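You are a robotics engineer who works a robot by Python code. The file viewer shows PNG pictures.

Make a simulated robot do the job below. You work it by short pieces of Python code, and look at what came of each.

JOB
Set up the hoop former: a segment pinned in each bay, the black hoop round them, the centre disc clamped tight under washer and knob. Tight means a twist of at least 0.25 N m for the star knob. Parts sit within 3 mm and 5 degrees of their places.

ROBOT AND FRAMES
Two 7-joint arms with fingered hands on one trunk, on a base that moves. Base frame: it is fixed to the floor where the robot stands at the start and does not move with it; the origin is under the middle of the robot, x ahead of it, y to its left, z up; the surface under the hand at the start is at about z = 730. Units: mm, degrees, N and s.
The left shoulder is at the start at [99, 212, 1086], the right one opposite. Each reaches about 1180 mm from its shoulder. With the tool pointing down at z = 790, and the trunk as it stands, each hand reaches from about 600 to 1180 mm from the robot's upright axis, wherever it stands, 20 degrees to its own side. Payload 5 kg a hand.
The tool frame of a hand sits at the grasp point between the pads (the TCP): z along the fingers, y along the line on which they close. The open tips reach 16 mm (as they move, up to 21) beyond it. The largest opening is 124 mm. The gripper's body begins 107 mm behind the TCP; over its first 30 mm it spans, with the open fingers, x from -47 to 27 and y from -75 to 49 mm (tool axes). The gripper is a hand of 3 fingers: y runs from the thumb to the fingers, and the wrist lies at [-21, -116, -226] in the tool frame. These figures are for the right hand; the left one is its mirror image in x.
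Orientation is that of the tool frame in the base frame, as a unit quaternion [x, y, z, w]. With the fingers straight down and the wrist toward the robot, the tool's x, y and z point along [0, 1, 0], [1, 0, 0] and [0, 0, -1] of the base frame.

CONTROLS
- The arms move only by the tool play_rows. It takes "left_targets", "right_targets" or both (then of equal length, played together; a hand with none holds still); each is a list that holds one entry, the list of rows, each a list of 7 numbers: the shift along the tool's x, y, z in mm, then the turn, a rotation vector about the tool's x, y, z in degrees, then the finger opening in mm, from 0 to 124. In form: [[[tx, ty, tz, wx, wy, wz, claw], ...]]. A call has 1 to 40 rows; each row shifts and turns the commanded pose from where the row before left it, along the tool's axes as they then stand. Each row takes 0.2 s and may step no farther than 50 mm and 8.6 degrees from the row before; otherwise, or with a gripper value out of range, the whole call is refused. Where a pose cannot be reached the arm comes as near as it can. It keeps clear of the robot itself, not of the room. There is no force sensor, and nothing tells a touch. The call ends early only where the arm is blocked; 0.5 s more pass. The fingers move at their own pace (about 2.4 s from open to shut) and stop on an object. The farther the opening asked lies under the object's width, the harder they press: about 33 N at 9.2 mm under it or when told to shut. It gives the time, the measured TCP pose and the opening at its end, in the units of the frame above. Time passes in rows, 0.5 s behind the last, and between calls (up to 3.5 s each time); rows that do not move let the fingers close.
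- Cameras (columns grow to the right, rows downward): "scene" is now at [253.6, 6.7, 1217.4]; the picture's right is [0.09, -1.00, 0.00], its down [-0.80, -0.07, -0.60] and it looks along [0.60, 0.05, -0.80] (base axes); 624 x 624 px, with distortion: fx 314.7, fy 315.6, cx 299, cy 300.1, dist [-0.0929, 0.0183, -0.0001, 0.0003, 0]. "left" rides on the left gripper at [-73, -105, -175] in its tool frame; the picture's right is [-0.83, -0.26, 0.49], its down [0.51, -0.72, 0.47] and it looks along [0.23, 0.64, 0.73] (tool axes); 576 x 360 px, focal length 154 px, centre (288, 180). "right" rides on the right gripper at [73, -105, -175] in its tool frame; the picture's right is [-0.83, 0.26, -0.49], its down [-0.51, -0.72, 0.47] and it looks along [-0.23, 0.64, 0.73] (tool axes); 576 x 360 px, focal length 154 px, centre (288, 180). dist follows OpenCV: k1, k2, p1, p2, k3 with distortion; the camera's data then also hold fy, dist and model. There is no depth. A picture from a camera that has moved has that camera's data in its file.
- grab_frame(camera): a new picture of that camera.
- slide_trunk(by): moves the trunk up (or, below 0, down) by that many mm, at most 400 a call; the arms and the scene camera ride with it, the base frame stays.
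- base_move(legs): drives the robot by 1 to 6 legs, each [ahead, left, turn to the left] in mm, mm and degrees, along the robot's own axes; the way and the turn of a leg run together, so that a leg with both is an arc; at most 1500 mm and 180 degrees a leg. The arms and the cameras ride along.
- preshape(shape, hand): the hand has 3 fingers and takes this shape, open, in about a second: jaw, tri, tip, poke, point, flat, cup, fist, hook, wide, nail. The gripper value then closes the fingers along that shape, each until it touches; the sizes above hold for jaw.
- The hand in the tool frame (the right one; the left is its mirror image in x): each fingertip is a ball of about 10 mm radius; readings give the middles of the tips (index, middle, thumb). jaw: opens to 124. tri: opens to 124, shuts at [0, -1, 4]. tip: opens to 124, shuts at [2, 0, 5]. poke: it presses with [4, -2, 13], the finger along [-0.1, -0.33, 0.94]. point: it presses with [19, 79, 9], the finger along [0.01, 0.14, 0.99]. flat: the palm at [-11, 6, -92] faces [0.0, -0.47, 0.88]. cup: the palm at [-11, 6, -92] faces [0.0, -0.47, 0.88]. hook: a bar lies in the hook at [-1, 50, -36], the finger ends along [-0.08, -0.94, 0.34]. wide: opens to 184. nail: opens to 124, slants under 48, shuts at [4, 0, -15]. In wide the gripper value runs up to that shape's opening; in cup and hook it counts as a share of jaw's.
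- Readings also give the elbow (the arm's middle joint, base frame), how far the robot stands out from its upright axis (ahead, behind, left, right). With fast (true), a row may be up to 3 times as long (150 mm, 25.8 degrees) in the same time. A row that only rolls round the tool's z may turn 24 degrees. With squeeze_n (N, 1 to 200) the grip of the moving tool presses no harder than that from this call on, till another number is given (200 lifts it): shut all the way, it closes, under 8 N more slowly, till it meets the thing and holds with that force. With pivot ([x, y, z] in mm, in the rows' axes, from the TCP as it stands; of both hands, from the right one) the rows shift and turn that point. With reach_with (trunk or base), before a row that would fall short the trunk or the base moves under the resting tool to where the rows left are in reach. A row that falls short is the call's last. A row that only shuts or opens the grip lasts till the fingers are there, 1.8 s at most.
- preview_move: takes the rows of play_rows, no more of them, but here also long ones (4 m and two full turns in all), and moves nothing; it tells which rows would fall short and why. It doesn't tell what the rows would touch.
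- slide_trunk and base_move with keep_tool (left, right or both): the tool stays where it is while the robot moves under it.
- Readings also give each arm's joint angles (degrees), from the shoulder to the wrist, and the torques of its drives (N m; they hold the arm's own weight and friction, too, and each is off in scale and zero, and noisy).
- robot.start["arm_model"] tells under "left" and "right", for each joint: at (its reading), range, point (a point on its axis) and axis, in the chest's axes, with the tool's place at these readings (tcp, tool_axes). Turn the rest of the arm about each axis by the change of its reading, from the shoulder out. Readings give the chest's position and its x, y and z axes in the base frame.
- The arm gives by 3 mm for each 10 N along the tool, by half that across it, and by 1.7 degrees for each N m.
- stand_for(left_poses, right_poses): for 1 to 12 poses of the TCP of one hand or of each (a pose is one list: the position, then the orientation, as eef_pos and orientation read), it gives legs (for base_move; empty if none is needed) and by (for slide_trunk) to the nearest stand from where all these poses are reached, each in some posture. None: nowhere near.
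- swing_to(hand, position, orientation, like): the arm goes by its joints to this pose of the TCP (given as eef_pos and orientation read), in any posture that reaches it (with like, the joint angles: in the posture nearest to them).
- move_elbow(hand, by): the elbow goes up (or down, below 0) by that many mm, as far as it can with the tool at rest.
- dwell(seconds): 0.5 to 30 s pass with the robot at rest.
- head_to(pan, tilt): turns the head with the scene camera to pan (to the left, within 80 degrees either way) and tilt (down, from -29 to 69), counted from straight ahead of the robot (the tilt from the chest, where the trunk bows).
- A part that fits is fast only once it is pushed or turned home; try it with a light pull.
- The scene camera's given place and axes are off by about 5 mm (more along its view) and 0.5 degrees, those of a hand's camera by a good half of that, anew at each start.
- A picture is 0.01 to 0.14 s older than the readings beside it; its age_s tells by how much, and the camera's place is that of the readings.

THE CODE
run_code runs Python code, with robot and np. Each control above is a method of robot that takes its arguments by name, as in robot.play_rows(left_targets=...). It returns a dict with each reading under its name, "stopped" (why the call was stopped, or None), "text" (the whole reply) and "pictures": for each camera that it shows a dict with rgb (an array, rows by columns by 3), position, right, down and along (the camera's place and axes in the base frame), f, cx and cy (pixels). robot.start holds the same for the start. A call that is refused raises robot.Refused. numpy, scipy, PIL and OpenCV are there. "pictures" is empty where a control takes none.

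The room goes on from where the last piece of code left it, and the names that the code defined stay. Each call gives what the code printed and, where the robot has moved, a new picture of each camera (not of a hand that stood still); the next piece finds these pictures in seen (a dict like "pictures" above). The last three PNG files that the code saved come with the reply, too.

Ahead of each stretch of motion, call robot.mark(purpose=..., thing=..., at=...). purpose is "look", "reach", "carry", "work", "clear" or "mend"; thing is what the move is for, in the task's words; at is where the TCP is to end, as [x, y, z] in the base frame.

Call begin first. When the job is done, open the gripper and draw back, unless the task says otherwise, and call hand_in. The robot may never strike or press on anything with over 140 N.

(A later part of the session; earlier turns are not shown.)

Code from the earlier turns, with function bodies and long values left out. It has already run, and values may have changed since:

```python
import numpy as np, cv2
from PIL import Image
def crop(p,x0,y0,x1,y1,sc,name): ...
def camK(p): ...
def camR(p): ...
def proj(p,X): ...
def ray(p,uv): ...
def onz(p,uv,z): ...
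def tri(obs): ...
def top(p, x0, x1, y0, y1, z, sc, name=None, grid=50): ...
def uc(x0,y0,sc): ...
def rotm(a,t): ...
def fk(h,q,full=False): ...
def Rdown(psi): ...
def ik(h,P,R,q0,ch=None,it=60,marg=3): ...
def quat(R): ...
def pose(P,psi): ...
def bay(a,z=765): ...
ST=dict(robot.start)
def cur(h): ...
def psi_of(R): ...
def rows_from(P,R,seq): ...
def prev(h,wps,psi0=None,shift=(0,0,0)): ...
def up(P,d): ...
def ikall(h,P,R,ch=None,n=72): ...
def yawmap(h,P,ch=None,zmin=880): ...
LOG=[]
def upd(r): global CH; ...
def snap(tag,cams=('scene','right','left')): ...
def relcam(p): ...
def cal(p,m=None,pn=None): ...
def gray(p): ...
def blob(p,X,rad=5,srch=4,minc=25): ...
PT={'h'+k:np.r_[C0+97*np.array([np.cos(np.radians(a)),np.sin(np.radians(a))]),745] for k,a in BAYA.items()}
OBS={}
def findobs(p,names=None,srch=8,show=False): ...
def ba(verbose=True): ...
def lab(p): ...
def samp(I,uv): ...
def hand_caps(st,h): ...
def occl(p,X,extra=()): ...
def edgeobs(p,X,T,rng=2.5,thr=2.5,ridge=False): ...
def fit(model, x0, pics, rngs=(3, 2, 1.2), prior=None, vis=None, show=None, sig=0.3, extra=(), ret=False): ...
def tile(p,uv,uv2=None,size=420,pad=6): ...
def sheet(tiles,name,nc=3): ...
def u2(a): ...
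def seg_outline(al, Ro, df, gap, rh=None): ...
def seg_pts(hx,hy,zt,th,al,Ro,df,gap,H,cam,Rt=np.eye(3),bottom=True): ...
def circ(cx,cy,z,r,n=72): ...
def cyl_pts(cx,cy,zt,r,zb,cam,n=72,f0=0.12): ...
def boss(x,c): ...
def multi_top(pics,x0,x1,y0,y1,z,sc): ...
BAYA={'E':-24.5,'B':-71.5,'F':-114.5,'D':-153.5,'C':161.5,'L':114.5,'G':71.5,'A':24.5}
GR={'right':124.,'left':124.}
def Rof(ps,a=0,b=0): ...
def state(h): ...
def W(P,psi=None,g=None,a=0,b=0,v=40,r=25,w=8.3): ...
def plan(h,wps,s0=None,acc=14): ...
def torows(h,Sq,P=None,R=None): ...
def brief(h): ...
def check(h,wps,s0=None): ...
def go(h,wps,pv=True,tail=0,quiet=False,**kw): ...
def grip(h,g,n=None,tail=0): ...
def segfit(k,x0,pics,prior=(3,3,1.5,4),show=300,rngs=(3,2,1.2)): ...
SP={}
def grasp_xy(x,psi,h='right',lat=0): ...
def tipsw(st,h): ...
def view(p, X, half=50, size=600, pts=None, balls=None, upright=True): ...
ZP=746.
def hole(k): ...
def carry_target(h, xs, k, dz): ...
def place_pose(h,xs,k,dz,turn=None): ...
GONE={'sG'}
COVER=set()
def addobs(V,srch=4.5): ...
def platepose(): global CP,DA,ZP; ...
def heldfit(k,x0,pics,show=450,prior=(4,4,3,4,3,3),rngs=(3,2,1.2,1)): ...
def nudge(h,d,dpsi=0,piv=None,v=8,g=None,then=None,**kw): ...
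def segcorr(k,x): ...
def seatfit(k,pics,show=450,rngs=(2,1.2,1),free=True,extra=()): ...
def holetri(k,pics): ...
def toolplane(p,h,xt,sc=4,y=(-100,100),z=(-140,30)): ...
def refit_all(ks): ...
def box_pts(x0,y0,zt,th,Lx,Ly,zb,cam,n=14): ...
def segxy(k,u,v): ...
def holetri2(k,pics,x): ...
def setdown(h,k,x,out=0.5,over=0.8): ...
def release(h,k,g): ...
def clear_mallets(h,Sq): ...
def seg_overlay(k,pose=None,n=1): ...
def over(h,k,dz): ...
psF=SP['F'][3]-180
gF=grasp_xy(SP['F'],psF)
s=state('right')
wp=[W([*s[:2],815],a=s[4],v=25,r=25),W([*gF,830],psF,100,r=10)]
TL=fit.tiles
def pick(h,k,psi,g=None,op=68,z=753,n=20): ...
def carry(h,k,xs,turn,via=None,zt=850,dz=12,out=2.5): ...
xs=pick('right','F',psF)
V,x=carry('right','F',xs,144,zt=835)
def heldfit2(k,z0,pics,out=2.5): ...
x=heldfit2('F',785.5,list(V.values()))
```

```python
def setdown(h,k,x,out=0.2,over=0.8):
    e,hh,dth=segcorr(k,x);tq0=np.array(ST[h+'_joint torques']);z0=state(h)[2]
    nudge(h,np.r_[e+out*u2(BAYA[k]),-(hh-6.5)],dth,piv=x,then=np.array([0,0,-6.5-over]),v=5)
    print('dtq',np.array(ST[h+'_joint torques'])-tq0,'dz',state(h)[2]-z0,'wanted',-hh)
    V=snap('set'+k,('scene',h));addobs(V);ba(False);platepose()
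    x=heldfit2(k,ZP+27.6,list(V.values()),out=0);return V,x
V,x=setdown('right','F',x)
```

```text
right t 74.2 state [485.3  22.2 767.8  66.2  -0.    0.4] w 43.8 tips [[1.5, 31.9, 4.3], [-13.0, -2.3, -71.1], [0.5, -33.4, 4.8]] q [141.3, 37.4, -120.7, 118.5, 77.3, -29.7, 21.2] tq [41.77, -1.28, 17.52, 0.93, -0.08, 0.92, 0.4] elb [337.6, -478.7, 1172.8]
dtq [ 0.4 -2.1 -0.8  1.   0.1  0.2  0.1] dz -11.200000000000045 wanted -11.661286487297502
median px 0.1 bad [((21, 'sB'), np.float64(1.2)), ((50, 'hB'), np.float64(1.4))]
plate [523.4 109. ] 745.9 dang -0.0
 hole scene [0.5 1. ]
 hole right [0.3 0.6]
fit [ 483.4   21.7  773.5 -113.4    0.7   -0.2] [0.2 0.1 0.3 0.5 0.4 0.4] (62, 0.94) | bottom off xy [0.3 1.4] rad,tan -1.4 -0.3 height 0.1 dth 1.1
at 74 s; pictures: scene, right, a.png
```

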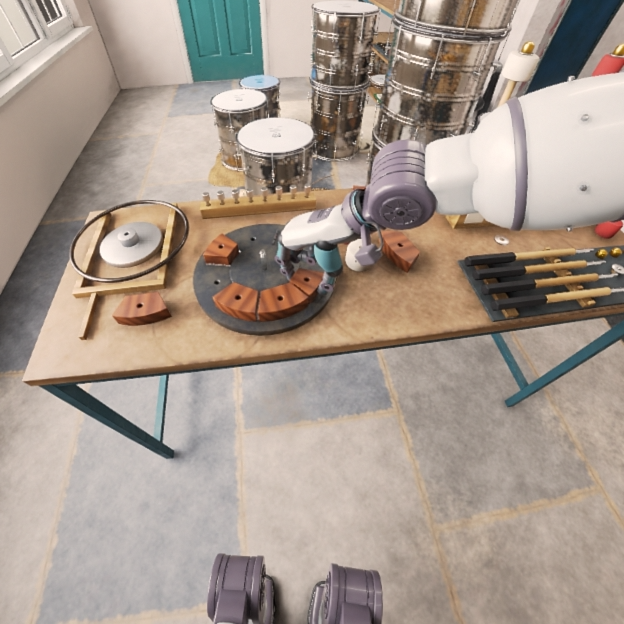

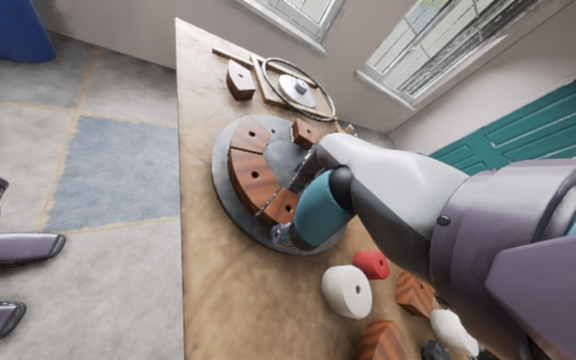

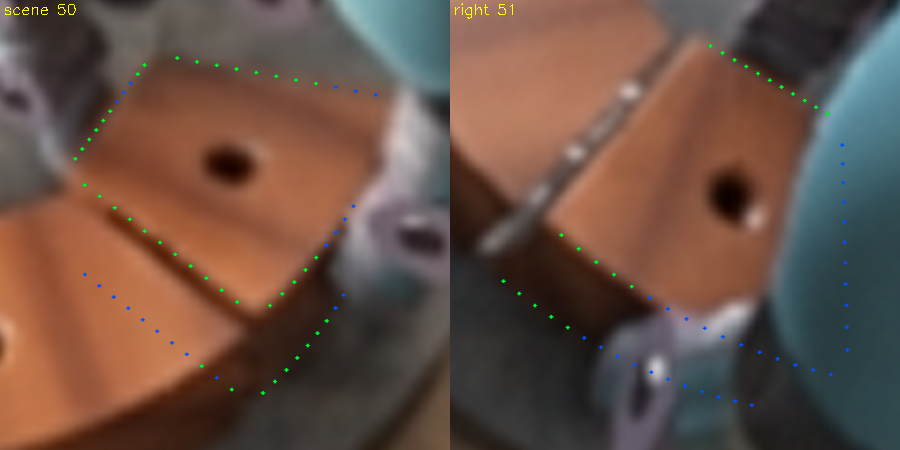

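```python
OBS.pop((21,'sB'),None);OBS.pop((50,'hB'),None)
nudge('right',np.r_[0.9*u2(BAYA['F']),0],-0.5,piv=x,quiet=True)
V,x=release('right','F',68)
psE=SP['E'][3]+98;gE=segxy('E',0,0)+Rdown(psE)[:2,0]*3;s=state('right');print(psE,gE)
robot.mark(purpose='reach',thing='segment',at=[*gE,754])
wp=[W([*s[:2],845],v=25,r=40),W([*gE,845],psE,120,r=10)]
print(check('right',wp+[W([*gE,754])]),clear_mallets('right',plan('right',wp+[W([*gE,754])])))
go('right',wp,quiet=True)
r=upd(robot.preshape(shape='jaw',hand='right'));GR['right']=124;brief('right')
V=snap('hoverE',('scene','right'));addobs(V);ba(False);platepose();refit_all('E')
x=seatfit('F',[V['scene'],LOG[-3],LOG[-4]]);holetri('F',[V['scene'],LOG[-3]])
```

```text
right t 76.4 state [486.5  23.1 767.4  65.5  -0.1   0.2] w 69.3 tips [[0.1, 42.4, 4.6], [-13.3, -3.7, -57.1], [0.3, -44.2, 4.4]] q [141.2, 37.6, -120.7, 118.7, 76.6, -29.9, 22.1] tq [38.63, -0.99, 17.88, 0.29, 0.11, 0.95, 0.21] elb [335.2, -476.4, 1172.9]
median px 0.1 bad []
plate [523.5 109. ] 745.8 dang -0.0
F off [-0.3 -0.1] rad,tan 0.2 -0.3 dz 1.0 dth -0.3 tilt [ 1.3 -0.1] sd [0.7 0.2 0.8 0.5 0.6 0.5] (56, 0.98)
  scene [ 1.1 -0.1  0. ]
  right [0.5 0.2 0. ]
  tri [-0.2 -0.2  1.3]
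-33.44953592403505 [ 818.  -277.9]
every row is in reach (array([106.5, 174.5,  31.4,  85. ,  20.2]), array([16, 15, 15, 15, 15]))
right t 81.0 state [ 817.3 -279.3  845.3  -33.3    0.2   -0.1] w 114.6 tips [[8.3, 69.0, 3.7], [-14.9, 65.8, 4.5], [0.0, -72.1, 2.1]] q [142.6, 35.0, -119.6, 78.0, 69.5, -65.4, 84.0] tq [50.14, -0.82, 17.02, -5.5, -0.87, -0.25, 0.59] elb [349.6, -462.4, 1185.9]
median px 0.1 bad []
plate [523.5 109. ] 745.8 dang -0.01
E [ 816.1 -280.5  757.3 -131.5] (959, 0.91) [-0.6  1.3 -0.2]
F off [-0.6 -0.2] rad,tan 0.4 -0.5 dz 1.5 dth -0.1 tilt [ 0.8 -0.3] sd [0.6 0.1 0.7 0.4 0.4 0.3] (99, 0.98)
  scene [ 0.6 -0.6  0. ]
  right [0.4 0.2 0. ]
  tri [-0.9 -0.6  1.9]
at 81 s; pictures: scene, right
```

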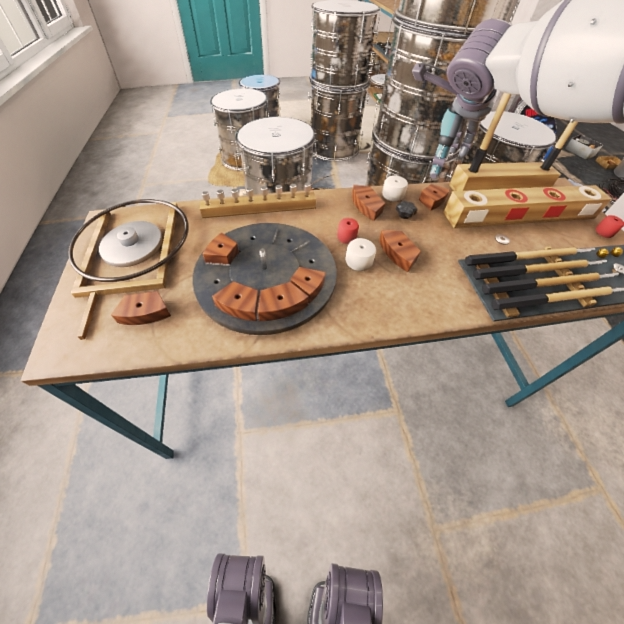

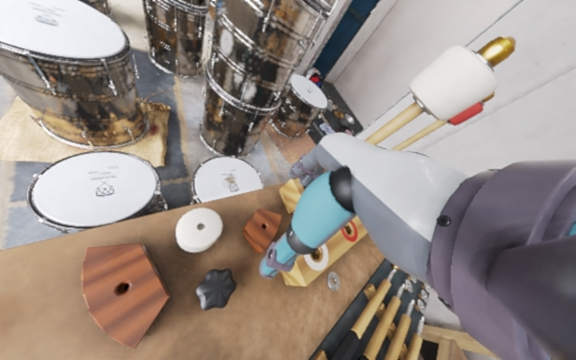

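```python
psE=SP['E'][3]+104.5;gE=segxy('E',-5,-1.5);GONE.add('sE')
go('right',[W([*gE,815],psE,78,v=12,r=10),W([*gE,753],v=12)],quiet=True)
grip('right',45,16,tail=1)
V=snap('gripE',('scene','right'));addobs(V)
xs,sd,q=segfit('E',SP['E'],list(V.values()),show=400,prior=(3,3,.3,5),rngs=(4,3,2,1.2));print(xs,sd,q,SP['E'])
sheet([view(p,[*gE,760],70,400,balls=tipsw(ST,'right')) for p in V.values()]+fit.tiles,'a.png',4)
```

```text
right t 86.9 state [ 818.5 -276.9  754.4  -27.3   -0.4   -0.1] w 55.0 tips [[7.8, 33.6, 4.7], [-15.9, 38.6, 5.2], [1.3, -37.9, 3.5]] q [136.4, 34.8, -121.8, 77.3, 64.0, -56.6, 84.3] tq [51.71, -1.21, 16.95, -4.11, -0.51, 0.05, 0.37] elb [354.8, -459.9, 1142.6]
[ 813.9 -285.   757.4 -124.8] [0.3 0.2 0.3 0.6] (38, 0.87) [ 816.1 -280.5  757.3 -131.5]
at 87 s; pictures: scene, right, a.png
```

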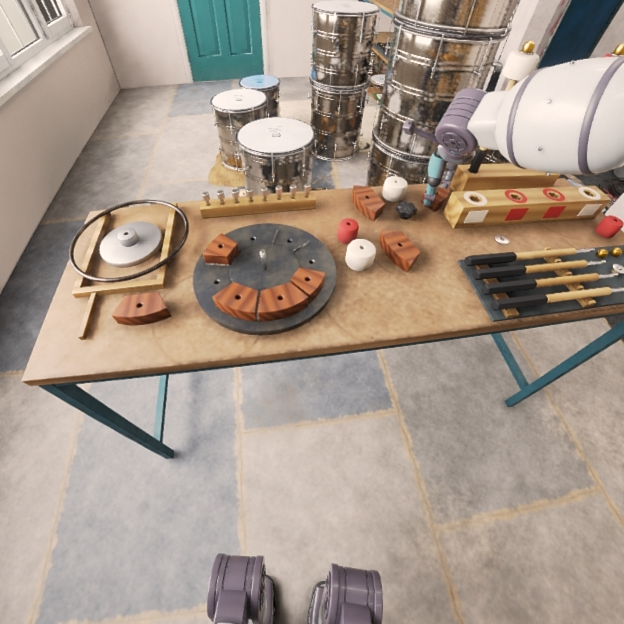

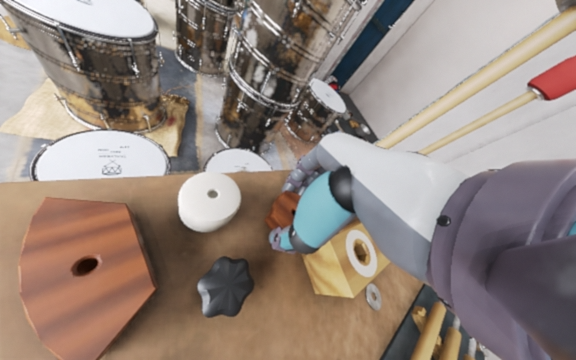

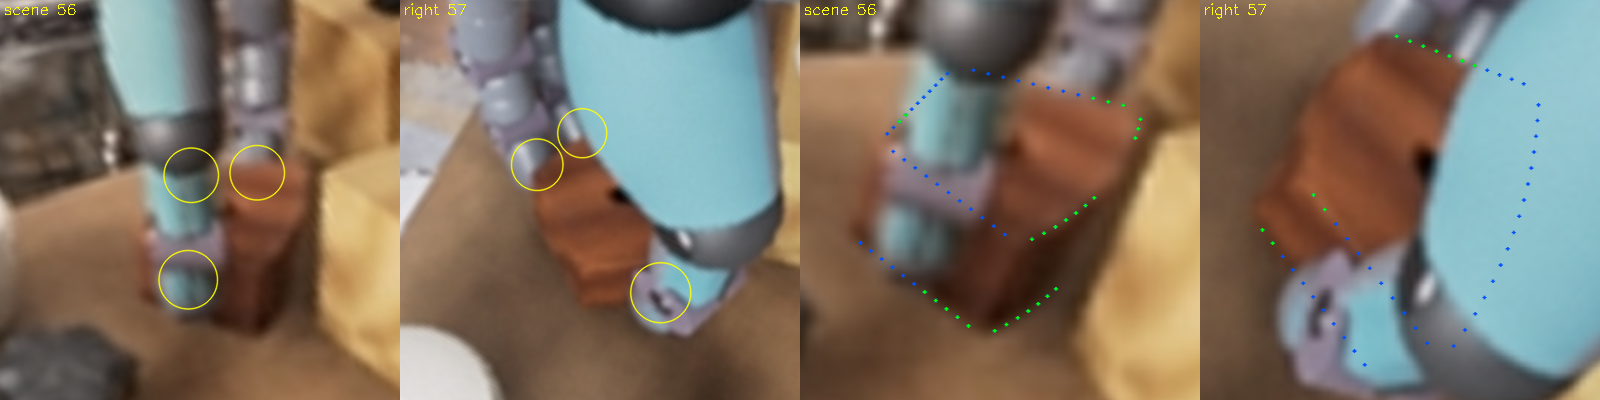

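```python
tE,psT=place_pose('right',xs,'E',12,100)
robot.mark(purpose='carry',thing='segment',at=[*tE[:2],tE[2]-12])
s=state('right');sE0=s.copy();Vg=V
go('right',[W([s[0]+1,s[1]+2,775],v=10)])
V=snap('liftE',('scene','right'))
a=np.hstack([cv2.resize(v['right']['rgb'][165:255,250:320],None,fx=7,fy=7,interpolation=cv2.INTER_CUBIC) for v in(Vg,V)]);Image.fromarray(a).save('a.png')
```

```text
right t 87.9 state [ 820.2 -275.9  774.1  -27.2    0.4    0.1] w 54.3 tips [[8.9, 33.5, 5.1], [-15.9, 38.6, 5.2], [1.3, -37.9, 3.5]] q [137.4, 35.1, -120.6, 77.2, 65.9, -57.8, 82.2] tq [50.75, -1.86, 15.89, -4.95, -1.05, 0.0, 0.3] elb [353.1, -464.5, 1148.9]
at 88 s; pictures: scene, right, a.png
```

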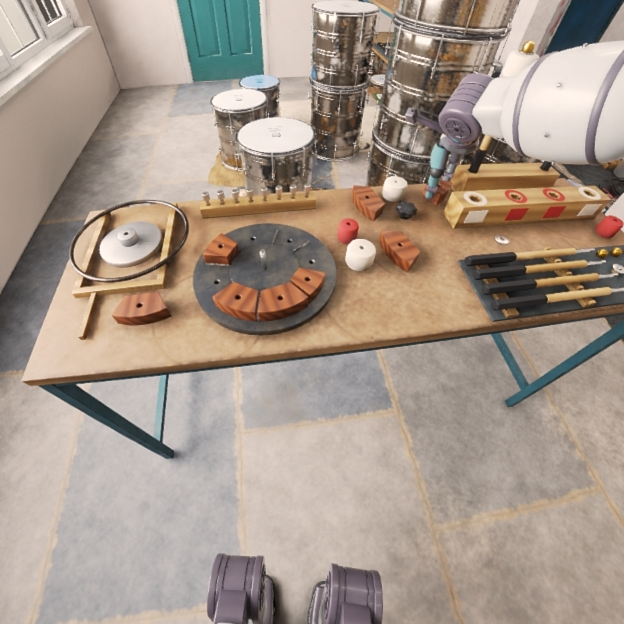

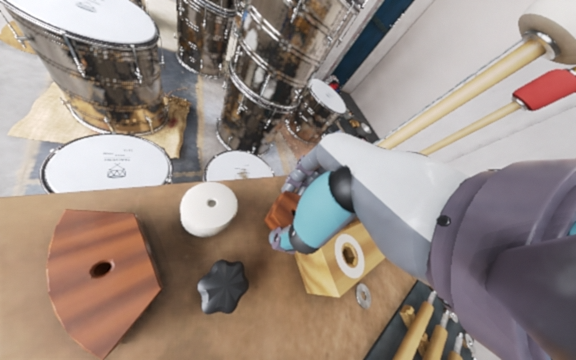

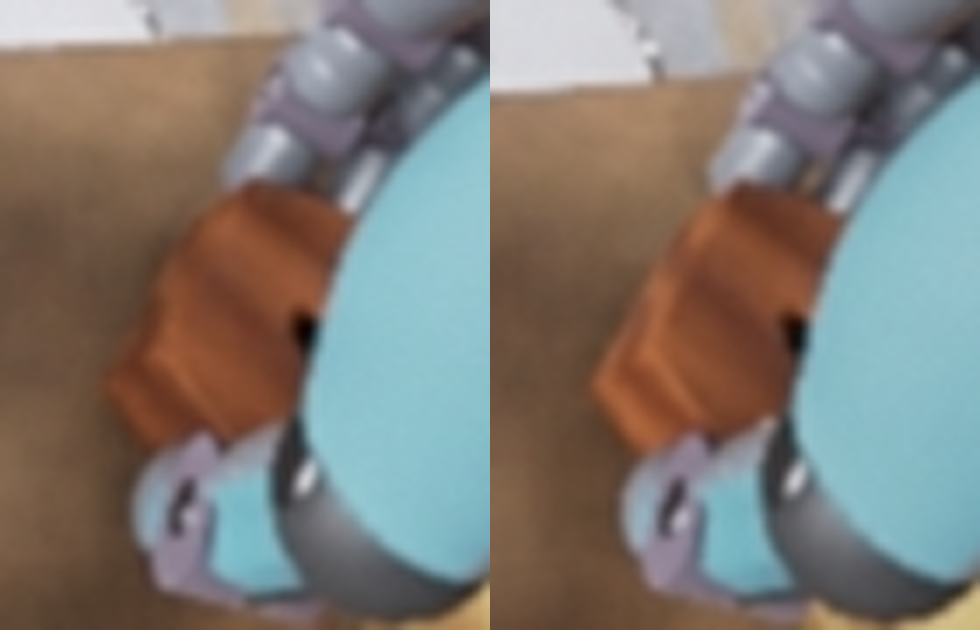

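```python
def carry(h,k,xs,turn,via=None,zt=850,dz=12,out=2.5,lift=None):
    t,ps=place_pose(h,xs,k,dz,turn);s=state(h);t[:2]+=out*u2(BAYA[k])
    wp=[W([*(s[:2] if lift is None else lift),zt],v=25,r=45)]+(via or [])+[W([*t[:2],zt-5],ps,r=30),W(t,v=18)]
    robot.mark(purpose='carry',thing='segment',at=[*t[:2],t[2]-dz])
    go(h,wp)
    COVER.add('h'+k)
    V=snap('over'+k,('scene',h));addobs(V,5.5);ba(False);platepose()
    z0=xs[2]+state(h)[2]-s[2];print('expected top',z0)
    return V,z0
xs2=xs+np.r_[state('right')[:3]-sE0[:3],0]
V,z0=carry('right','E',xs2,100,zt=845,out=0,lift=state('right')[:2]+[-8,12])
x=heldfit2('E',z0,list(V.values()),out=0)
```

```text
right t 91.9 state [603.7  73.1 780.6  73.2  -0.   -0.2] w 54.1 tips [[8.8, 32.9, 4.1], [-15.9, 38.6, 5.2], [1.3, -37.9, 3.5]] q [131.7, 29.5, -107.4, 96.5, 100.3, -38.2, -11.7] tq [45.92, 2.14, 19.9, 0.08, 0.63, 0.97, 0.45] elb [381.6, -420.9, 1117.6]
median px 0.1 bad []
plate [523.5 109. ] 745.8 dang -0.02
expected top 783.5610698251206
 hole scene [ 3.  -0.2]
 hole right [0.6 0.4]
fit [612.8  69.2 785.  -24.2   0.7  -0. ] [0.2 0.2 0.3 0.7 0.5 0.4] (57, 0.79) | bottom off xy [1.  0.8] rad,tan 0.6 1.2 height 11.6 dth 0.4
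at 92 s; pictures: scene, right, a.png
```

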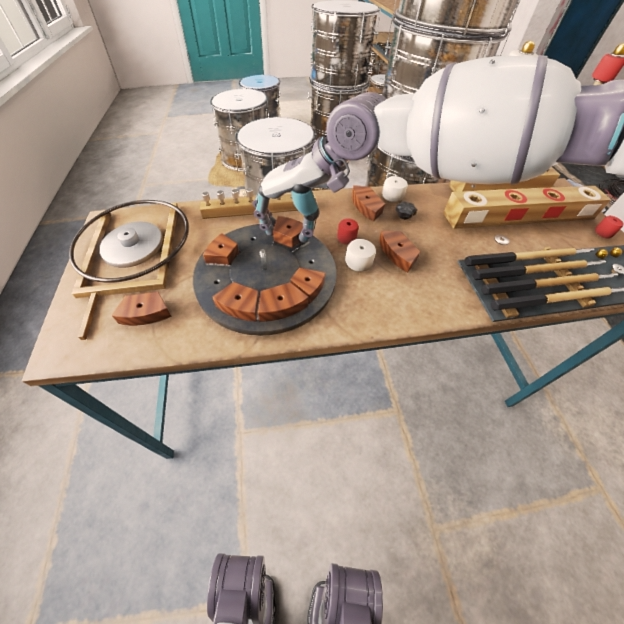

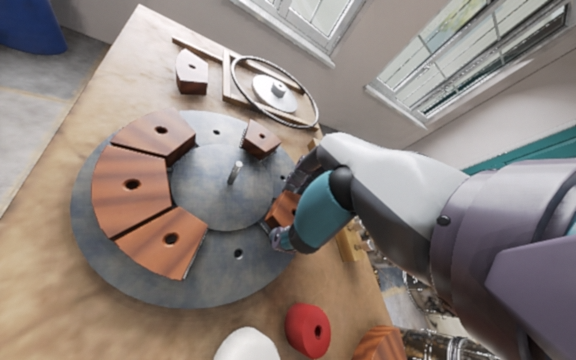

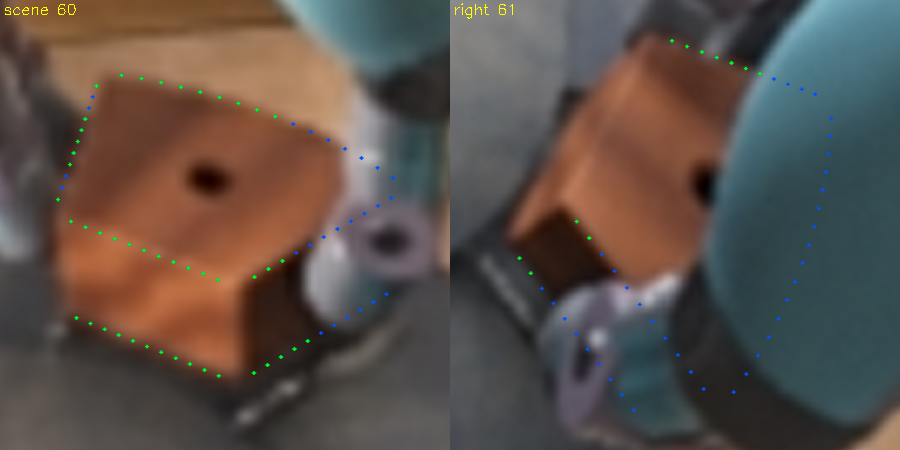

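```python
V,x=setdown('right','E',x,out=0.5,over=0.5)
for k in 'CDF': seatfit(k,[V['right'],LOG[-3],LOG[54],LOG[43],LOG[45]])
```

```text
right t 93.0 state [601.7  71.4 769.6  72.6  -0.2  -0.4] w 43.8 tips [[7.8, 22.0, 2.8], [-15.4, 35.0, 5.6], [0.8, -29.3, 3.2]] q [132.7, 29.4, -109.2, 97.1, 99.9, -36.6, -10.5] tq [46.08, 1.03, 17.62, -0.51, 0.09, 0.35, 0.3] elb [381.9, -418.8, 1119.5]
dtq [ 0.2 -1.1 -2.3 -0.6 -0.5 -0.6 -0.2] dz -11.0 wanted -11.582521092432899
median px 0.1 bad []
plate [523.6 109. ] 745.9 dang -0.02
Traceback (most recent call last):
  File "code48", line 2, in <module>
    V,x=setdown('right','E',x,out=0.5,over=0.5)
        ~~~~~~~^^^^^^^^^^^^^^^^^^^^^^^^^^^^^^^^
  File "code43", line 7, in setdown
    x=heldfit2(k,ZP+27.6,list(V.values()),out=0);return V,x
  File "code42", line 9, in heldfit2
    c=E[-1] if len(E)==1 or np.linalg.norm(E[0]-E[-1])>2 else np.mean(E,0)
                                           ~^^^
IndexError: list index out of range
at 93 s; pictures: scene, right
```

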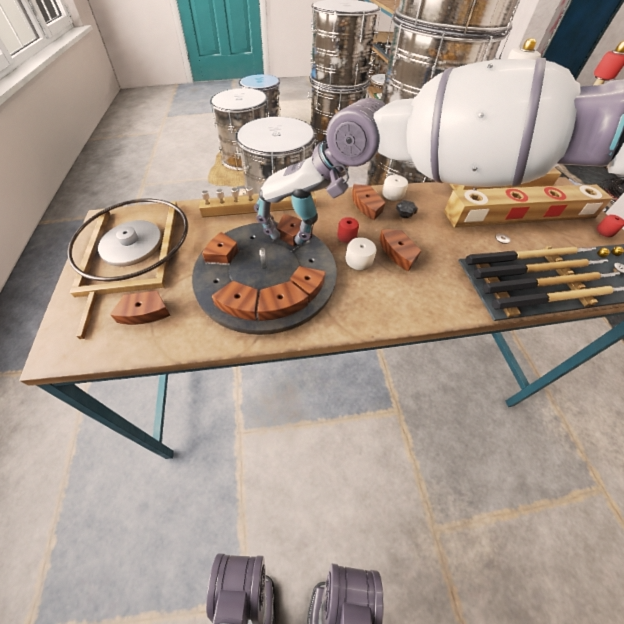

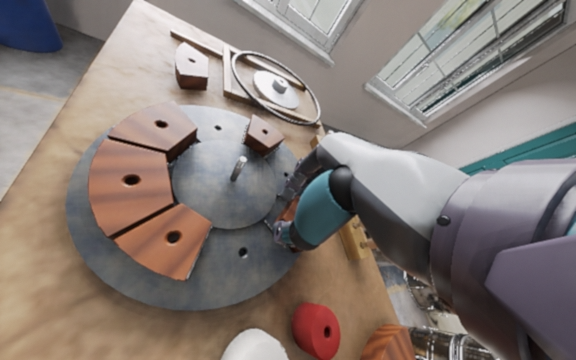

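```python
V={'scene':LOG[-2],'right':LOG[-1]};c=np.r_[hole('E'),765]
sheet([view(V['scene'],c,65,500),view(V['scene'],c,65,500,pts=seg_overlay('E'),balls=tipsw(ST,'right')),view(V['right'],c,65,500,balls=tipsw(ST,'right'))],'a.png')
U=u2(-24.5);print((tipsw(ST,'right')[:,:2]-hole('E'))@np.array([U,u2(65.5)]).T)
```

```text
[[-20.8  19.1]
 [  0.7  34.9]
 [ -7.4 -30.9]]
at 93 s; pictures: a.png
```

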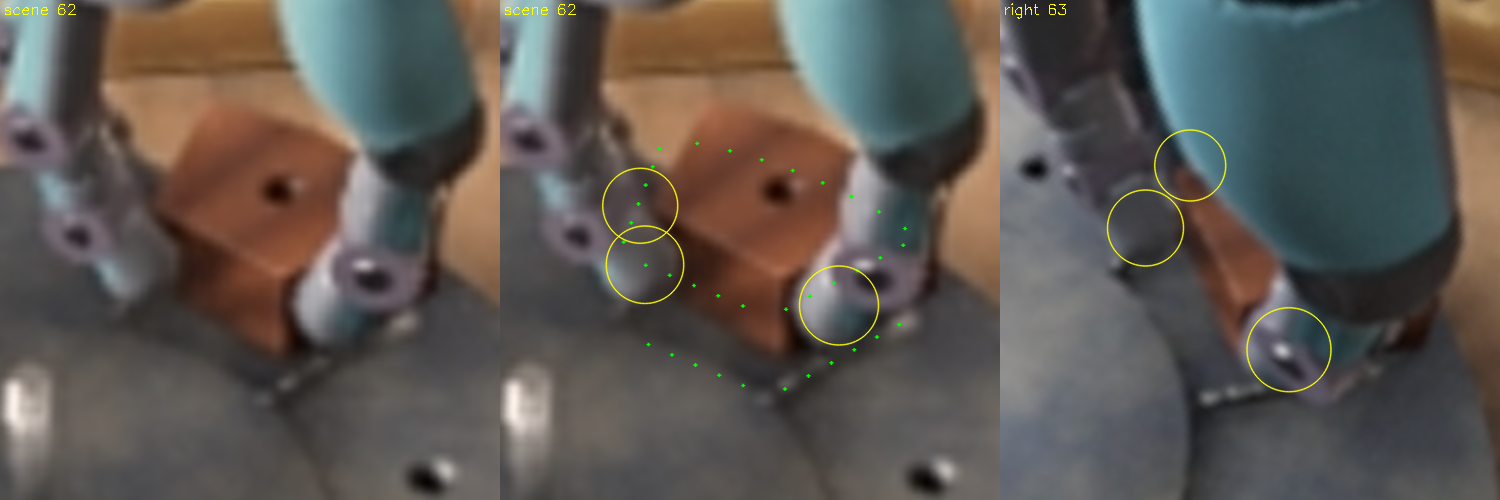

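```python
uvh=np.array(proj(cal(V['scene']),np.r_[hole('E')+18*U,773]));
X=np.r_[hole('E')+20*U,ZP+27];uv=blob(V['scene'],X,srch=9);Xh=onz(cal(V['scene']),uv,X[2])+[.4,-.8,0];print(Xh,(Xh[:2]-hole('E'))@np.array([U,u2(65.5)]).T)
x=heldfit('E',[*Xh[:2],ZP+27.6,-34],list(V.values()),rngs=(3,2,1.2,1),prior=(1,1,1,6,2,2));sheet(fit.tiles,'a.png')
print((tipsw(ST,'right')[:,:2]-x[:2])@np.array([u2(x[3]),u2(x[3]+90)]).T)
```

```text
[627.4  62.7 772.9] [16.6  0.9]
fit [627.5  62.8 773.  -31.7  -0.6  -0.3] [0.6 0.4 0.6 0.9 1.1 0.6] (39, 0.85) | bottom off xy [15.8 -6.3] rad,tan 17.0 0.8 height -0.4 dth -7.2
[[-39.5  13.2]
 [-20.2  31.5]
 [-19.9 -34.8]]
at 93 s; pictures: a.png
```

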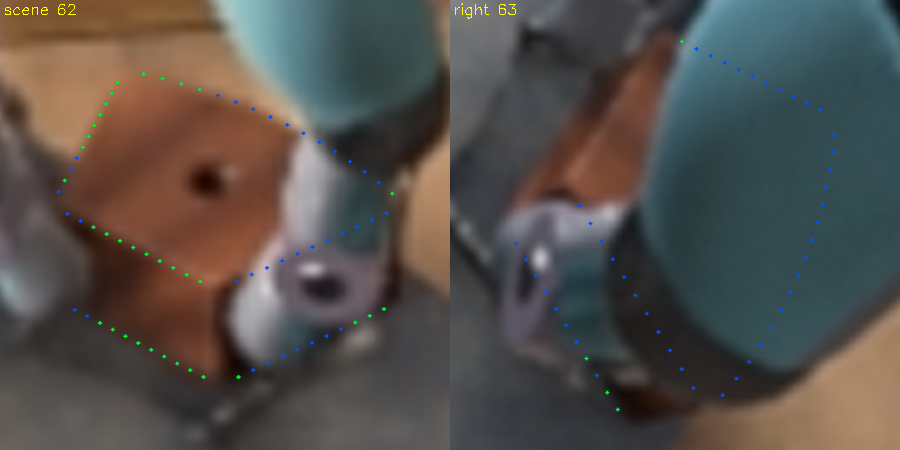

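```python
e,hh,dth=segcorr('E',x)
robot.mark(purpose='mend',thing='segment',at=[*(state('right')[:2]+e),state('right')[2]])
nudge('right',np.r_[e+0.5*U,0.2],dth,piv=x,v=4)
V=snap('mendE',('scene','right'));addobs(V);ba(False);platepose()
X=np.r_[hole('E')+3*U,ZP+27];uv=blob(V['scene'],X,srch=9);Xh=onz(cal(V['scene']),uv,X[2])+[.4,-.8,0];print(Xh,(Xh[:2]-hole('E'))@np.array([U,u2(65.5)]).T)
x=heldfit('E',[*Xh[:2],ZP+27.6,-25],list(V.values()),rngs=(2,1.2,1),prior=(1,1,1,6,2,2));sheet(fit.tiles,'a.png')
```

```text
right t 94.5 state [585.2  73.9 769.3  80.1  -0.1  -0.3] w 44.2 tips [[8.1, 32.5, 4.6], [-14.5, 32.4, 5.5], [0.7, -33.2, 3.9]] q [130.4, 30.0, -106.1, 97.3, 104.2, -39.9, -20.7] tq [44.84, 1.2, 18.39, 1.34, 0.79, 0.81, 0.51] elb [380.6, -421.4, 1103.9]
median px 0.1 bad []
plate [523.5 108.9] 745.9 dang -0.03
Traceback (most recent call last):
  File "code51", line 6, in <module>
    X=np.r_[hole('E')+3*U,ZP+27];uv=blob(V['scene'],X,srch=9);Xh=onz(cal(V['scene']),uv,X[2])+[.4,-.8,0];print(Xh,(Xh[:2]-hole('E'))@np.array([U,u2(65.5)]).T)
                                                                 ~~~^^^^^^^^^^^^^^^^^^^^^^^^^
  File "code2", line 27, in onz
    r=ray(p,uv); t=(z-p['position'][2])/r[:,2]
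  File "code2", line 21, in ray
    uv=np.asarray(uv,float).reshape(-1,1,2)
ValueError: cannot reshape array of size 1 into shape (1,2)
at 94 s; pictures: scene, right
```

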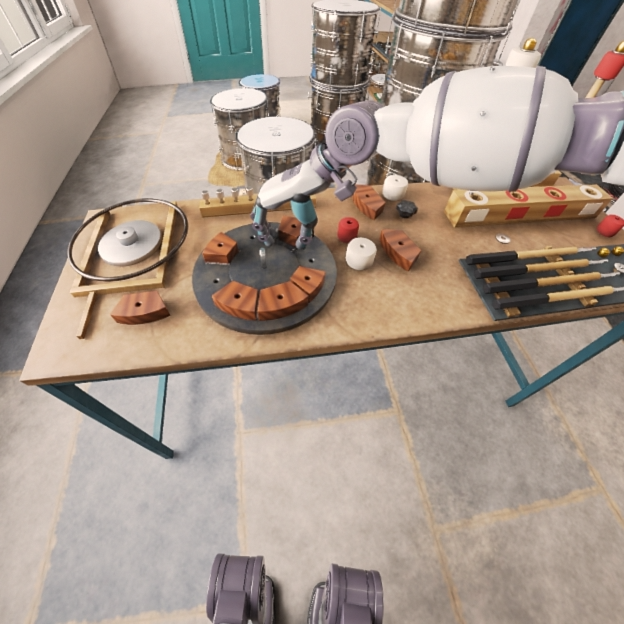

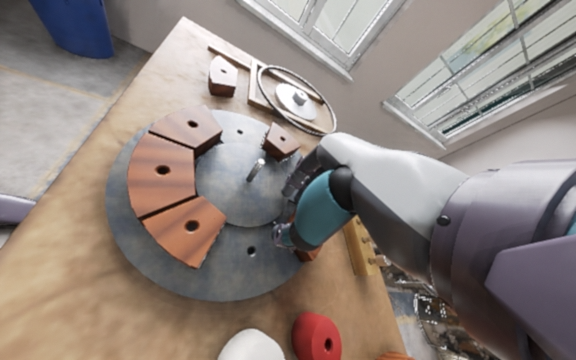

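```python
s=state('right');SP['E']=np.array([627.5,62.8,773.5,-31.7]);psE=148.3;gE=grasp_xy(SP['E'],psE)
robot.mark(purpose='mend',thing='segment',at=[*gE,769])
go('right',[W([*(s[:2]+[-3,1]),800],None,58,v=15,r=15),W([*gE,815],psE,72,r=5)])
V=snap('hoverE2',('scene','right'));addobs(V);ba(False);platepose()
for p in V.values():
    X=np.r_[SP['E'][:2],ZP+27];uv=blob(p,X,srch=9)
    if uv is not None: Xh=onz(cal(p),uv,X[2])+[.4,-.8,0];print(p['cam'],Xh)
x=heldfit('E',[*Xh[:2],ZP+27.6,-31],list(V.values()),rngs=(3,2,1.2,1),prior=(1,1,.3,6,1,1));sheet(fit.tiles,'a.png')
```

```text
right t 97.1 state [624.8  62.7 815.6 148.3  -0.5   0.1] w 71.3 tips [[9.4, 45.0, 4.6], [-15.5, 45.4, 4.5], [-0.1, -47.4, 4.1]] q [124.5, 13.9, -92.7, 63.4, 126.7, -92.5, -99.1] tq [53.42, 1.92, 15.77, 1.75, 1.22, -0.38, 0.53] elb [421.9, -291.8, 1070.5]
median px 0.1 bad []
plate [523.5 109. ] 745.8 dang -0.01
scene [624.   58.7 772.8]
right [624.3  59.6 772.8]
fit [624.6  59.9 773.5 -23.7  -0.1  -0.5] [0.1 0.2 0.1 0.4 0.3 0.3] (88, 0.95) | bottom off xy [13.1 -8.9] rad,tan 15.6 -2.7 height 0.1 dth 0.8
at 97 s; pictures: scene, right, a.png
```

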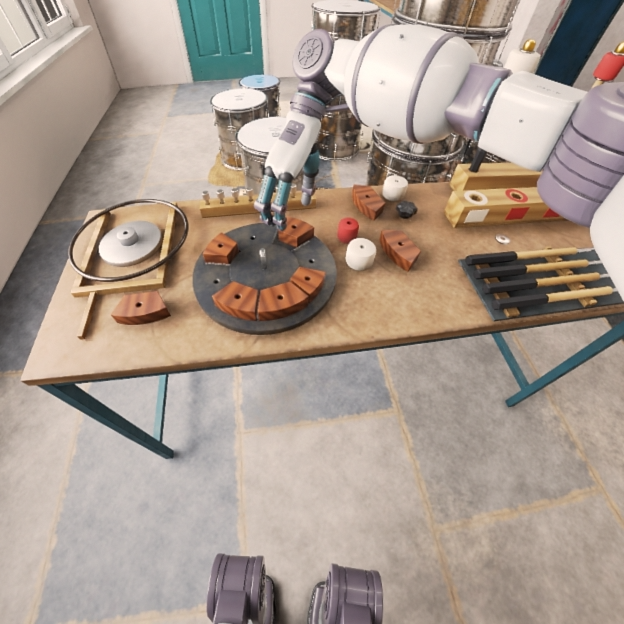

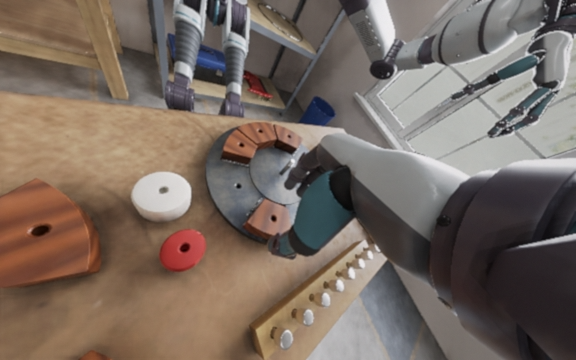

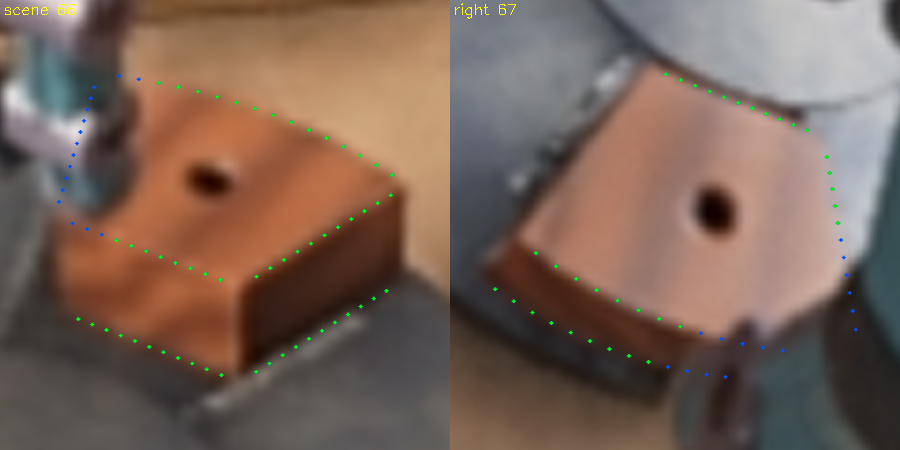

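```python
SP['E']=x[:4].copy();psE=x[3]+180;gE=grasp_xy(SP['E'],psE)
go('right',[W([*gE,795],psE,68,v=12,r=5),W([*gE,769.5],v=12)],quiet=True)
grip('right',30,20,tail=1)
V=snap('gripE2',('scene','right'));addobs(V);ba(False);platepose()
def holefit(k,c0,z0,pics,th=None,srch=7):
    X=np.r_[np.array(c0)+[-.4,.8],z0-.6];E=[]
    for p in pics:
        uv=blob(p,X,srch=srch)
        if uv is not None: E.append(onz(cal(p),uv,X[2])[:2]+[.4,-.8]);print(' hole',p['cam'],E[-1]-hole(k))
    c=np.array(c0) if not E else (E[-1] if len(E)==1 or np.linalg.norm(E[0]-E[-1])>2 else np.mean(E,0))
    pp=.4 if E else 3
    x=heldfit(k,[*c,z0,BAYA[k] if th is None else th],pics,rngs=(1.6,1.2,1) if E else (3,2,1.2),prior=(pp,pp,.5,3,.7,.7));sheet(fit.tiles,'a.png');return x
heldfit2=lambda k,z0,pics,out=2.5: holefit(k,hole(k)+out*u2(BAYA[k]),z0,pics)
x=holefit('E',SP['E'][:2],ZP+27.6,list(V.values()))
e,hh,dth=segcorr('E',x)
if abs(dth)<5 and 42<ST['right_width']<50:
    s=state('right');piv=x[:2];P=piv+rotm([0,0,1],np.radians(dth))[:2,:2]@(s[:2]-piv)+e+0.2*U
    go('right',[W([*(P+9*U),s[2]+1.2],s[3]+dth,None,s[4],s[5],v=4,r=3),W([*P,s[2]+0.8],None,None,s[4],s[5],v=4,r=1),W([*P,s[2]-0.3],None,None,s[4],s[5],v=3)])
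    V=snap('setE2',('scene','right'));addobs(V);ba(False);platepose()
    x=holefit('E',hole('E'),ZP+27.6,list(V.values()))
```

```text
right t 100.0 state [622.8  57.  768.7 156.1   0.5  -0.2] w 45.5 tips [[8.0, 31.1, 5.3], [-16.2, 32.3, 5.4], [0.6, -34.7, 3.4]] q [121.7, 12.5, -94.1, 61.9, 123.4, -94.2, -107.4] tq [52.73, 0.9, 17.34, 2.45, 1.08, -0.77, 0.37] elb [422.2, -277.1, 1046.6]
median px 0.11 bad []
plate [523.4 109. ] 745.9 dang -0.0
fit [625.5  59.  774.2 -23.6   0.6   0.3] [0.2 0.3 0.2 0.6 0.4 0.4] (47, 0.94) | bottom off xy [13.7 -9.5] rad,tan 16.4 -2.9 height 0.8 dth 0.9
right t 101.3 state [609.7  64.4 767.5 155.1   0.6  -0.1] w 45.1 tips [[8.0, 31.1, 5.3], [-14.6, 32.1, 4.1], [0.6, -34.7, 3.4]] q [121.4, 13.1, -93.7, 64.8, 123.2, -92.6, -104.5] tq [51.16, 0.56, 15.57, 2.37, 1.55, -0.88, 0.16] elb [420.3, -289.7, 1044.5]
median px 0.1 bad []
plate [523.3 109. ] 745.9 dang 0.01
fit [613.   68.4 774.2 -23.7   1.1  -0.5] [0.2 0.4 0.2 0.6 0.5 0.5] (46, 0.74) | bottom off xy [1.7 0.1] rad,tan 1.5 0.8 height 0.7 dth 0.7
at 101 s; pictures: scene, right, a.png
```

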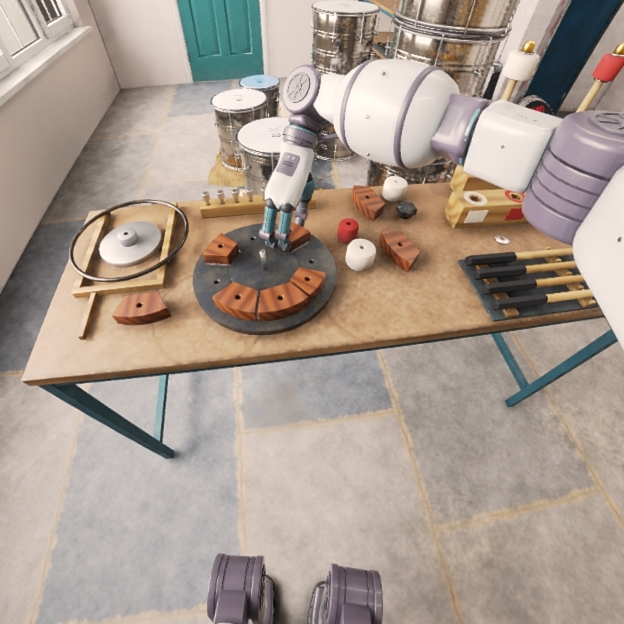

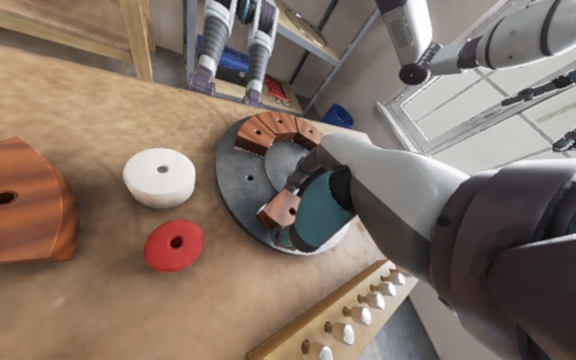

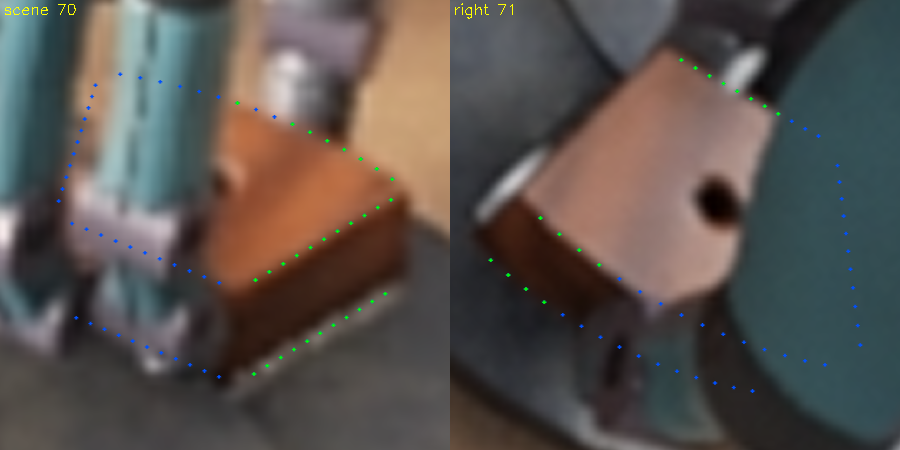

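```python
def blob2(p,X,srch=6):
    q=cal(p);s=0.4;e=np.arange(-16,16.01,s);gx,gy=np.meshgrid(e,e,indexing='ij')
    m=proj(q,np.stack([X[0]+gx,X[1]+gy,np.full_like(gx,X[2])],-1)).astype(np.float32)
    C=cv2.remap(p['rgb'],m[...,0],m[...,1],cv2.INTER_CUBIC,borderMode=cv2.BORDER_REPLICATE).astype(np.float32);I=C@np.array([.5,.35,.15],np.float32)
    red=(C[...,0]>1.2*C[...,1])&(C[...,0]>1.3*C[...,2])
    B=np.where(np.hypot(gx,gy)<=srch,cv2.GaussianBlur(I,(0,0),2/s),1e3);i=np.unravel_index(B.argmin(),B.shape);c=np.array([gx[i],gy[i]])
    if np.hypot(*c)>srch-.6: return None
    for _ in range(3):
        rr=np.hypot(gx-c[0],gy-c[1]);rg=(rr>7)&(rr<10)
        if red[rg].mean()<.6 or red[(rr>5)&(rr<6)].mean()<.7: return None
        bg=np.median(I[rg&red]);lo=I[rr<5].min()
        if bg-lo<25: return None
        w=np.clip((bg-0.3*(bg-lo))-I,0,0.5*(bg-lo))*(rr<6.3);c=np.array([(w*gx).sum(),(w*gy).sum()])/w.sum()
    return proj(q,X+np.r_[c,0])
def holefit(k,c0,z0,pics,th=None,srch=7):
    X=np.r_[np.array(c0)+[-.4,.8],z0-.6];E=[]
    for p in pics:
        uv=blob2(p,X,srch=srch)
        if uv is not None: E.append(onz(cal(p),uv,X[2])[:2]+[.4,-.8]);print(' hole',p['cam'],E[-1]-hole(k))
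    c=np.array(c0) if not E else (E[-1] if len(E)==1 or np.linalg.norm(E[0]-E[-1])>2 else np.mean(E,0))
    pp=.4 if E else 3
    x=heldfit(k,[*c,z0,BAYA[k] if th is None else th],pics,rngs=(1.6,1.2,1) if E else (3,2,1.2),prior=(pp,pp,.5,3,.7,.7));sheet(fit.tiles,'a.png');return x
x=holefit('E',hole('E'),ZP+27.6,list(V.values()))
for k in 'GCDF':
    print(k,[ (LOG[i]['cam'],i,(onz(cal(LOG[i]),uv,ZP+27)[:2]+[.4,-.8]-hole(k)).round(1)) for i in (60,61,63,65,66,67,71) for uv in [blob2(LOG[i],np.r_[hole(k),ZP+27])] if uv is not None])
```

```text
fit [613.   68.4 774.2 -23.7   1.1  -0.5] [0.2 0.4 0.2 0.6 0.5 0.5] (46, 0.74) | bottom off xy [1.7 0.1] rad,tan 1.5 0.8 height 0.7 dth 0.7
G [('scene', 60, array([0.7, 0.4])), ('scene', 66, array([0.2, 0.1]))]
C [('scene', 60, array([-0.4,  0.1])), ('scene', 66, array([-0.5,  0.1])), ('right', 67, array([-1.7,  0.7])), ('right', 71, array([-1.8,  0.7]))]
D [('scene', 60, array([-0.3, -0.7])), ('right', 61, array([-0.5, -0.5])), ('right', 63, array([-0.6, -0.2])), ('right', 65, array([-0.7, -0.1])), ('scene', 66, array([-0.3, -0.9])), ('right', 67, array([-1.7,  0.2])), ('right', 71, array([-1.7, -0.1]))]
F [('scene', 60, array([ 0.8, -0.3])), ('right', 61, array([ 0.5, -0.1])), ('right', 63, array([0.5, 0.1])), ('right', 65, array([0.4, 0.2])), ('scene', 66, array([ 0.6, -0.4])), ('right', 67, array([-0.4,  0.5])), ('right', 71, array([-0.4, -0.1]))]
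at 101 s; pictures: a.png
```

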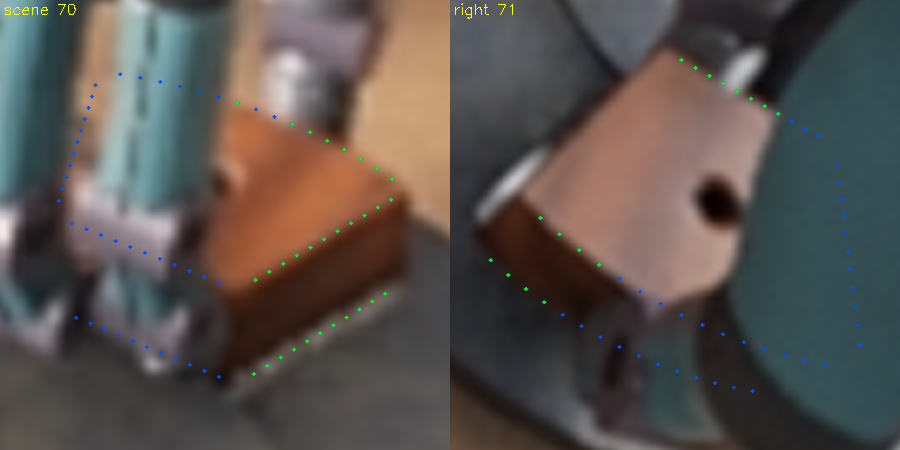

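```python
def topc(p,c,z,half=15,size=360,rings=(5,),marks=()):
    sc=size/2/half;im=top(cal(p),c[0]-half,c[0]+half,c[1]-half,c[1]+half,z,sc,grid=0);im=cv2.resize(im,(size,size)) if im.shape[:2]!=(size,size) else im
    for r in rings: cv2.circle(im,(size//2,size//2),int(r*sc),(0,255,0),1,cv2.LINE_AA)
    cv2.drawMarker(im,(size//2,size//2),(0,255,0),0,8,1)
    for m in marks: cv2.drawMarker(im,(int(size/2-(m[1]-c[1])*sc),int(size/2-(m[0]-c[0])*sc)),(255,255,0),0,8,1)
    cv2.putText(im,'%s %d'%(p['cam'],p['id']),(3,14),0,.5,(255,255,0),1);return im
sheet([topc(LOG[71],hole('E'),ZP+27.3,rings=(6,)),topc(LOG[67],[624.6,59.9],ZP+27.3,rings=(6,)),topc(LOG[69],[624.6,59.9],ZP+27.3,rings=(6,)),topc(LOG[70],hole('E'),ZP+27.3,rings=(6,))],'a.png',4)
```

```text
at 101 s; pictures: a.png
```

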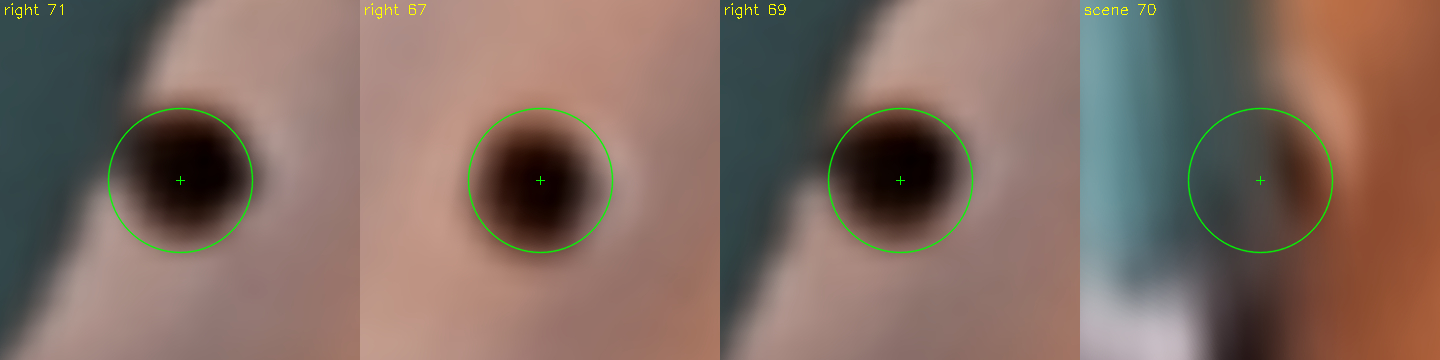

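```python
nudge('right',np.r_[-1.4,0.7,0],-0.3,piv=x,quiet=True)
V,x=release('right','E',68)
refit_all('AB');psA=SP['A'][3];gA=grasp_xy(SP['A'],psA)+1.5*u2(psA)+5*u2(psA+90);s=state('right');print(gA,psA)
robot.mark(purpose='reach',thing='segment',at=[*gA,754])
wp=[W([*s[:2],825],v=25,r=30),W([*gA,822],psA,62,r=10)]
print(check('right',wp+[W([*gA,754])]),clear_mallets('right',plan('right',wp+[W([*gA,754])])))
go('right',wp)
V=snap('hoverA',('scene','right'));addobs(V);ba(False);platepose();refit_all('A')
x=seatfit('E',[V['scene'],LOG[-3]]);holetri('E',[V['scene'],LOG[-3]])
wf,sd,q=fit(lambda x,c:cyl_pts(*x,731,c,n=40),[*PT['white2'][:2],772,29],[LOG[i] for i in(0,3,21,55,57,59)],show=300);print('felt',wf,sd,q,(wf[:2]-SP['A'][:2])@np.array([u2(psA),u2(psA+90)]).T)
print('tips',(tipsw(ST,'right')[:,:2]-SP['A'][:2])@np.array([u2(psA),u2(psA+90)]).T)
```

```text
right t 103.1 state [608.4  65.8 768.3 155.1   0.6  -0.3] w 67.4 tips [[6.9, 42.9, 4.9], [-16.4, 44.8, 3.6], [-0.1, -45.5, 2.5]] q [121.4, 13.1, -93.7, 65.0, 123.2, -92.5, -104.4] tq [52.65, 1.96, 17.06, 2.69, 1.24, -0.8, 0.3] elb [420.3, -289.7, 1044.5]
median px 0.1 bad []
plate [523.3 109. ] 745.9 dang 0.01
E off [ 0.2 -1.1] rad,tan 0.6 -1.0 dz 1.1 dth 0.1 tilt [0.7 1. ] sd [0.2 0.4 0.2 0.6 0.7 0.6] (40, 0.95)
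  scene [ 0.9 -0.1  0. ]
A [ 772.6 -105.9  758.   115.5] (1948, 0.89) [-0.4  1.2 -0.2]
B [ 611.4 -168.2  757.8  119.2] (1922, 0.92) [ 0.3  1.2 -0.3]
[ 765.2 -108.9] 115.45144596744932
every row is in reach (array([ 67.9, 127.6, 239.4, 136.1, 301.5]), array([9, 8, 8, 8, 9]))
right t 105.6 state [ 765.2 -107.5  822.5  115.5   -0.2    0.3] w 62.6 tips [[8.4, 40.7, 4.0], [-15.8, 41.3, 5.0], [-0.1, -42.1, 4.2]] q [124.5, 19.0, -92.1, 41.0, 127.8, -90.2, -94.4] tq [55.5, 0.4, 12.79, 0.87, 1.34, -0.68, 0.32] elb [410.7, -334.4, 1068.7]
median px 0.11 bad []
plate [523.3 109. ] 746.1 dang -0.0
A [ 772.8 -106.   758.   115.4] (2053, 0.89) [-0.4  1.2 -0.2]
E off [-0.1 -0.7] rad,tan 0.2 -0.7 dz 0.7 dth 0.0 tilt [ 0.4 -0.2] sd [0.2 0.2 0.2 0.5 0.4 0.4] (65, 0.89)
  scene [ 1.1 -1.1  0. ]
felt [ 825.6 -178.2  771.7   27.9] [0.1 0.1 0.2 0.1] (201, 0.64) [-87.8 -16.6]
tips [[ 42.6  16. ]
 [ 43.3  -8.2]
 [-40.1   7.4]]
at 106 s; pictures: scene, right
```

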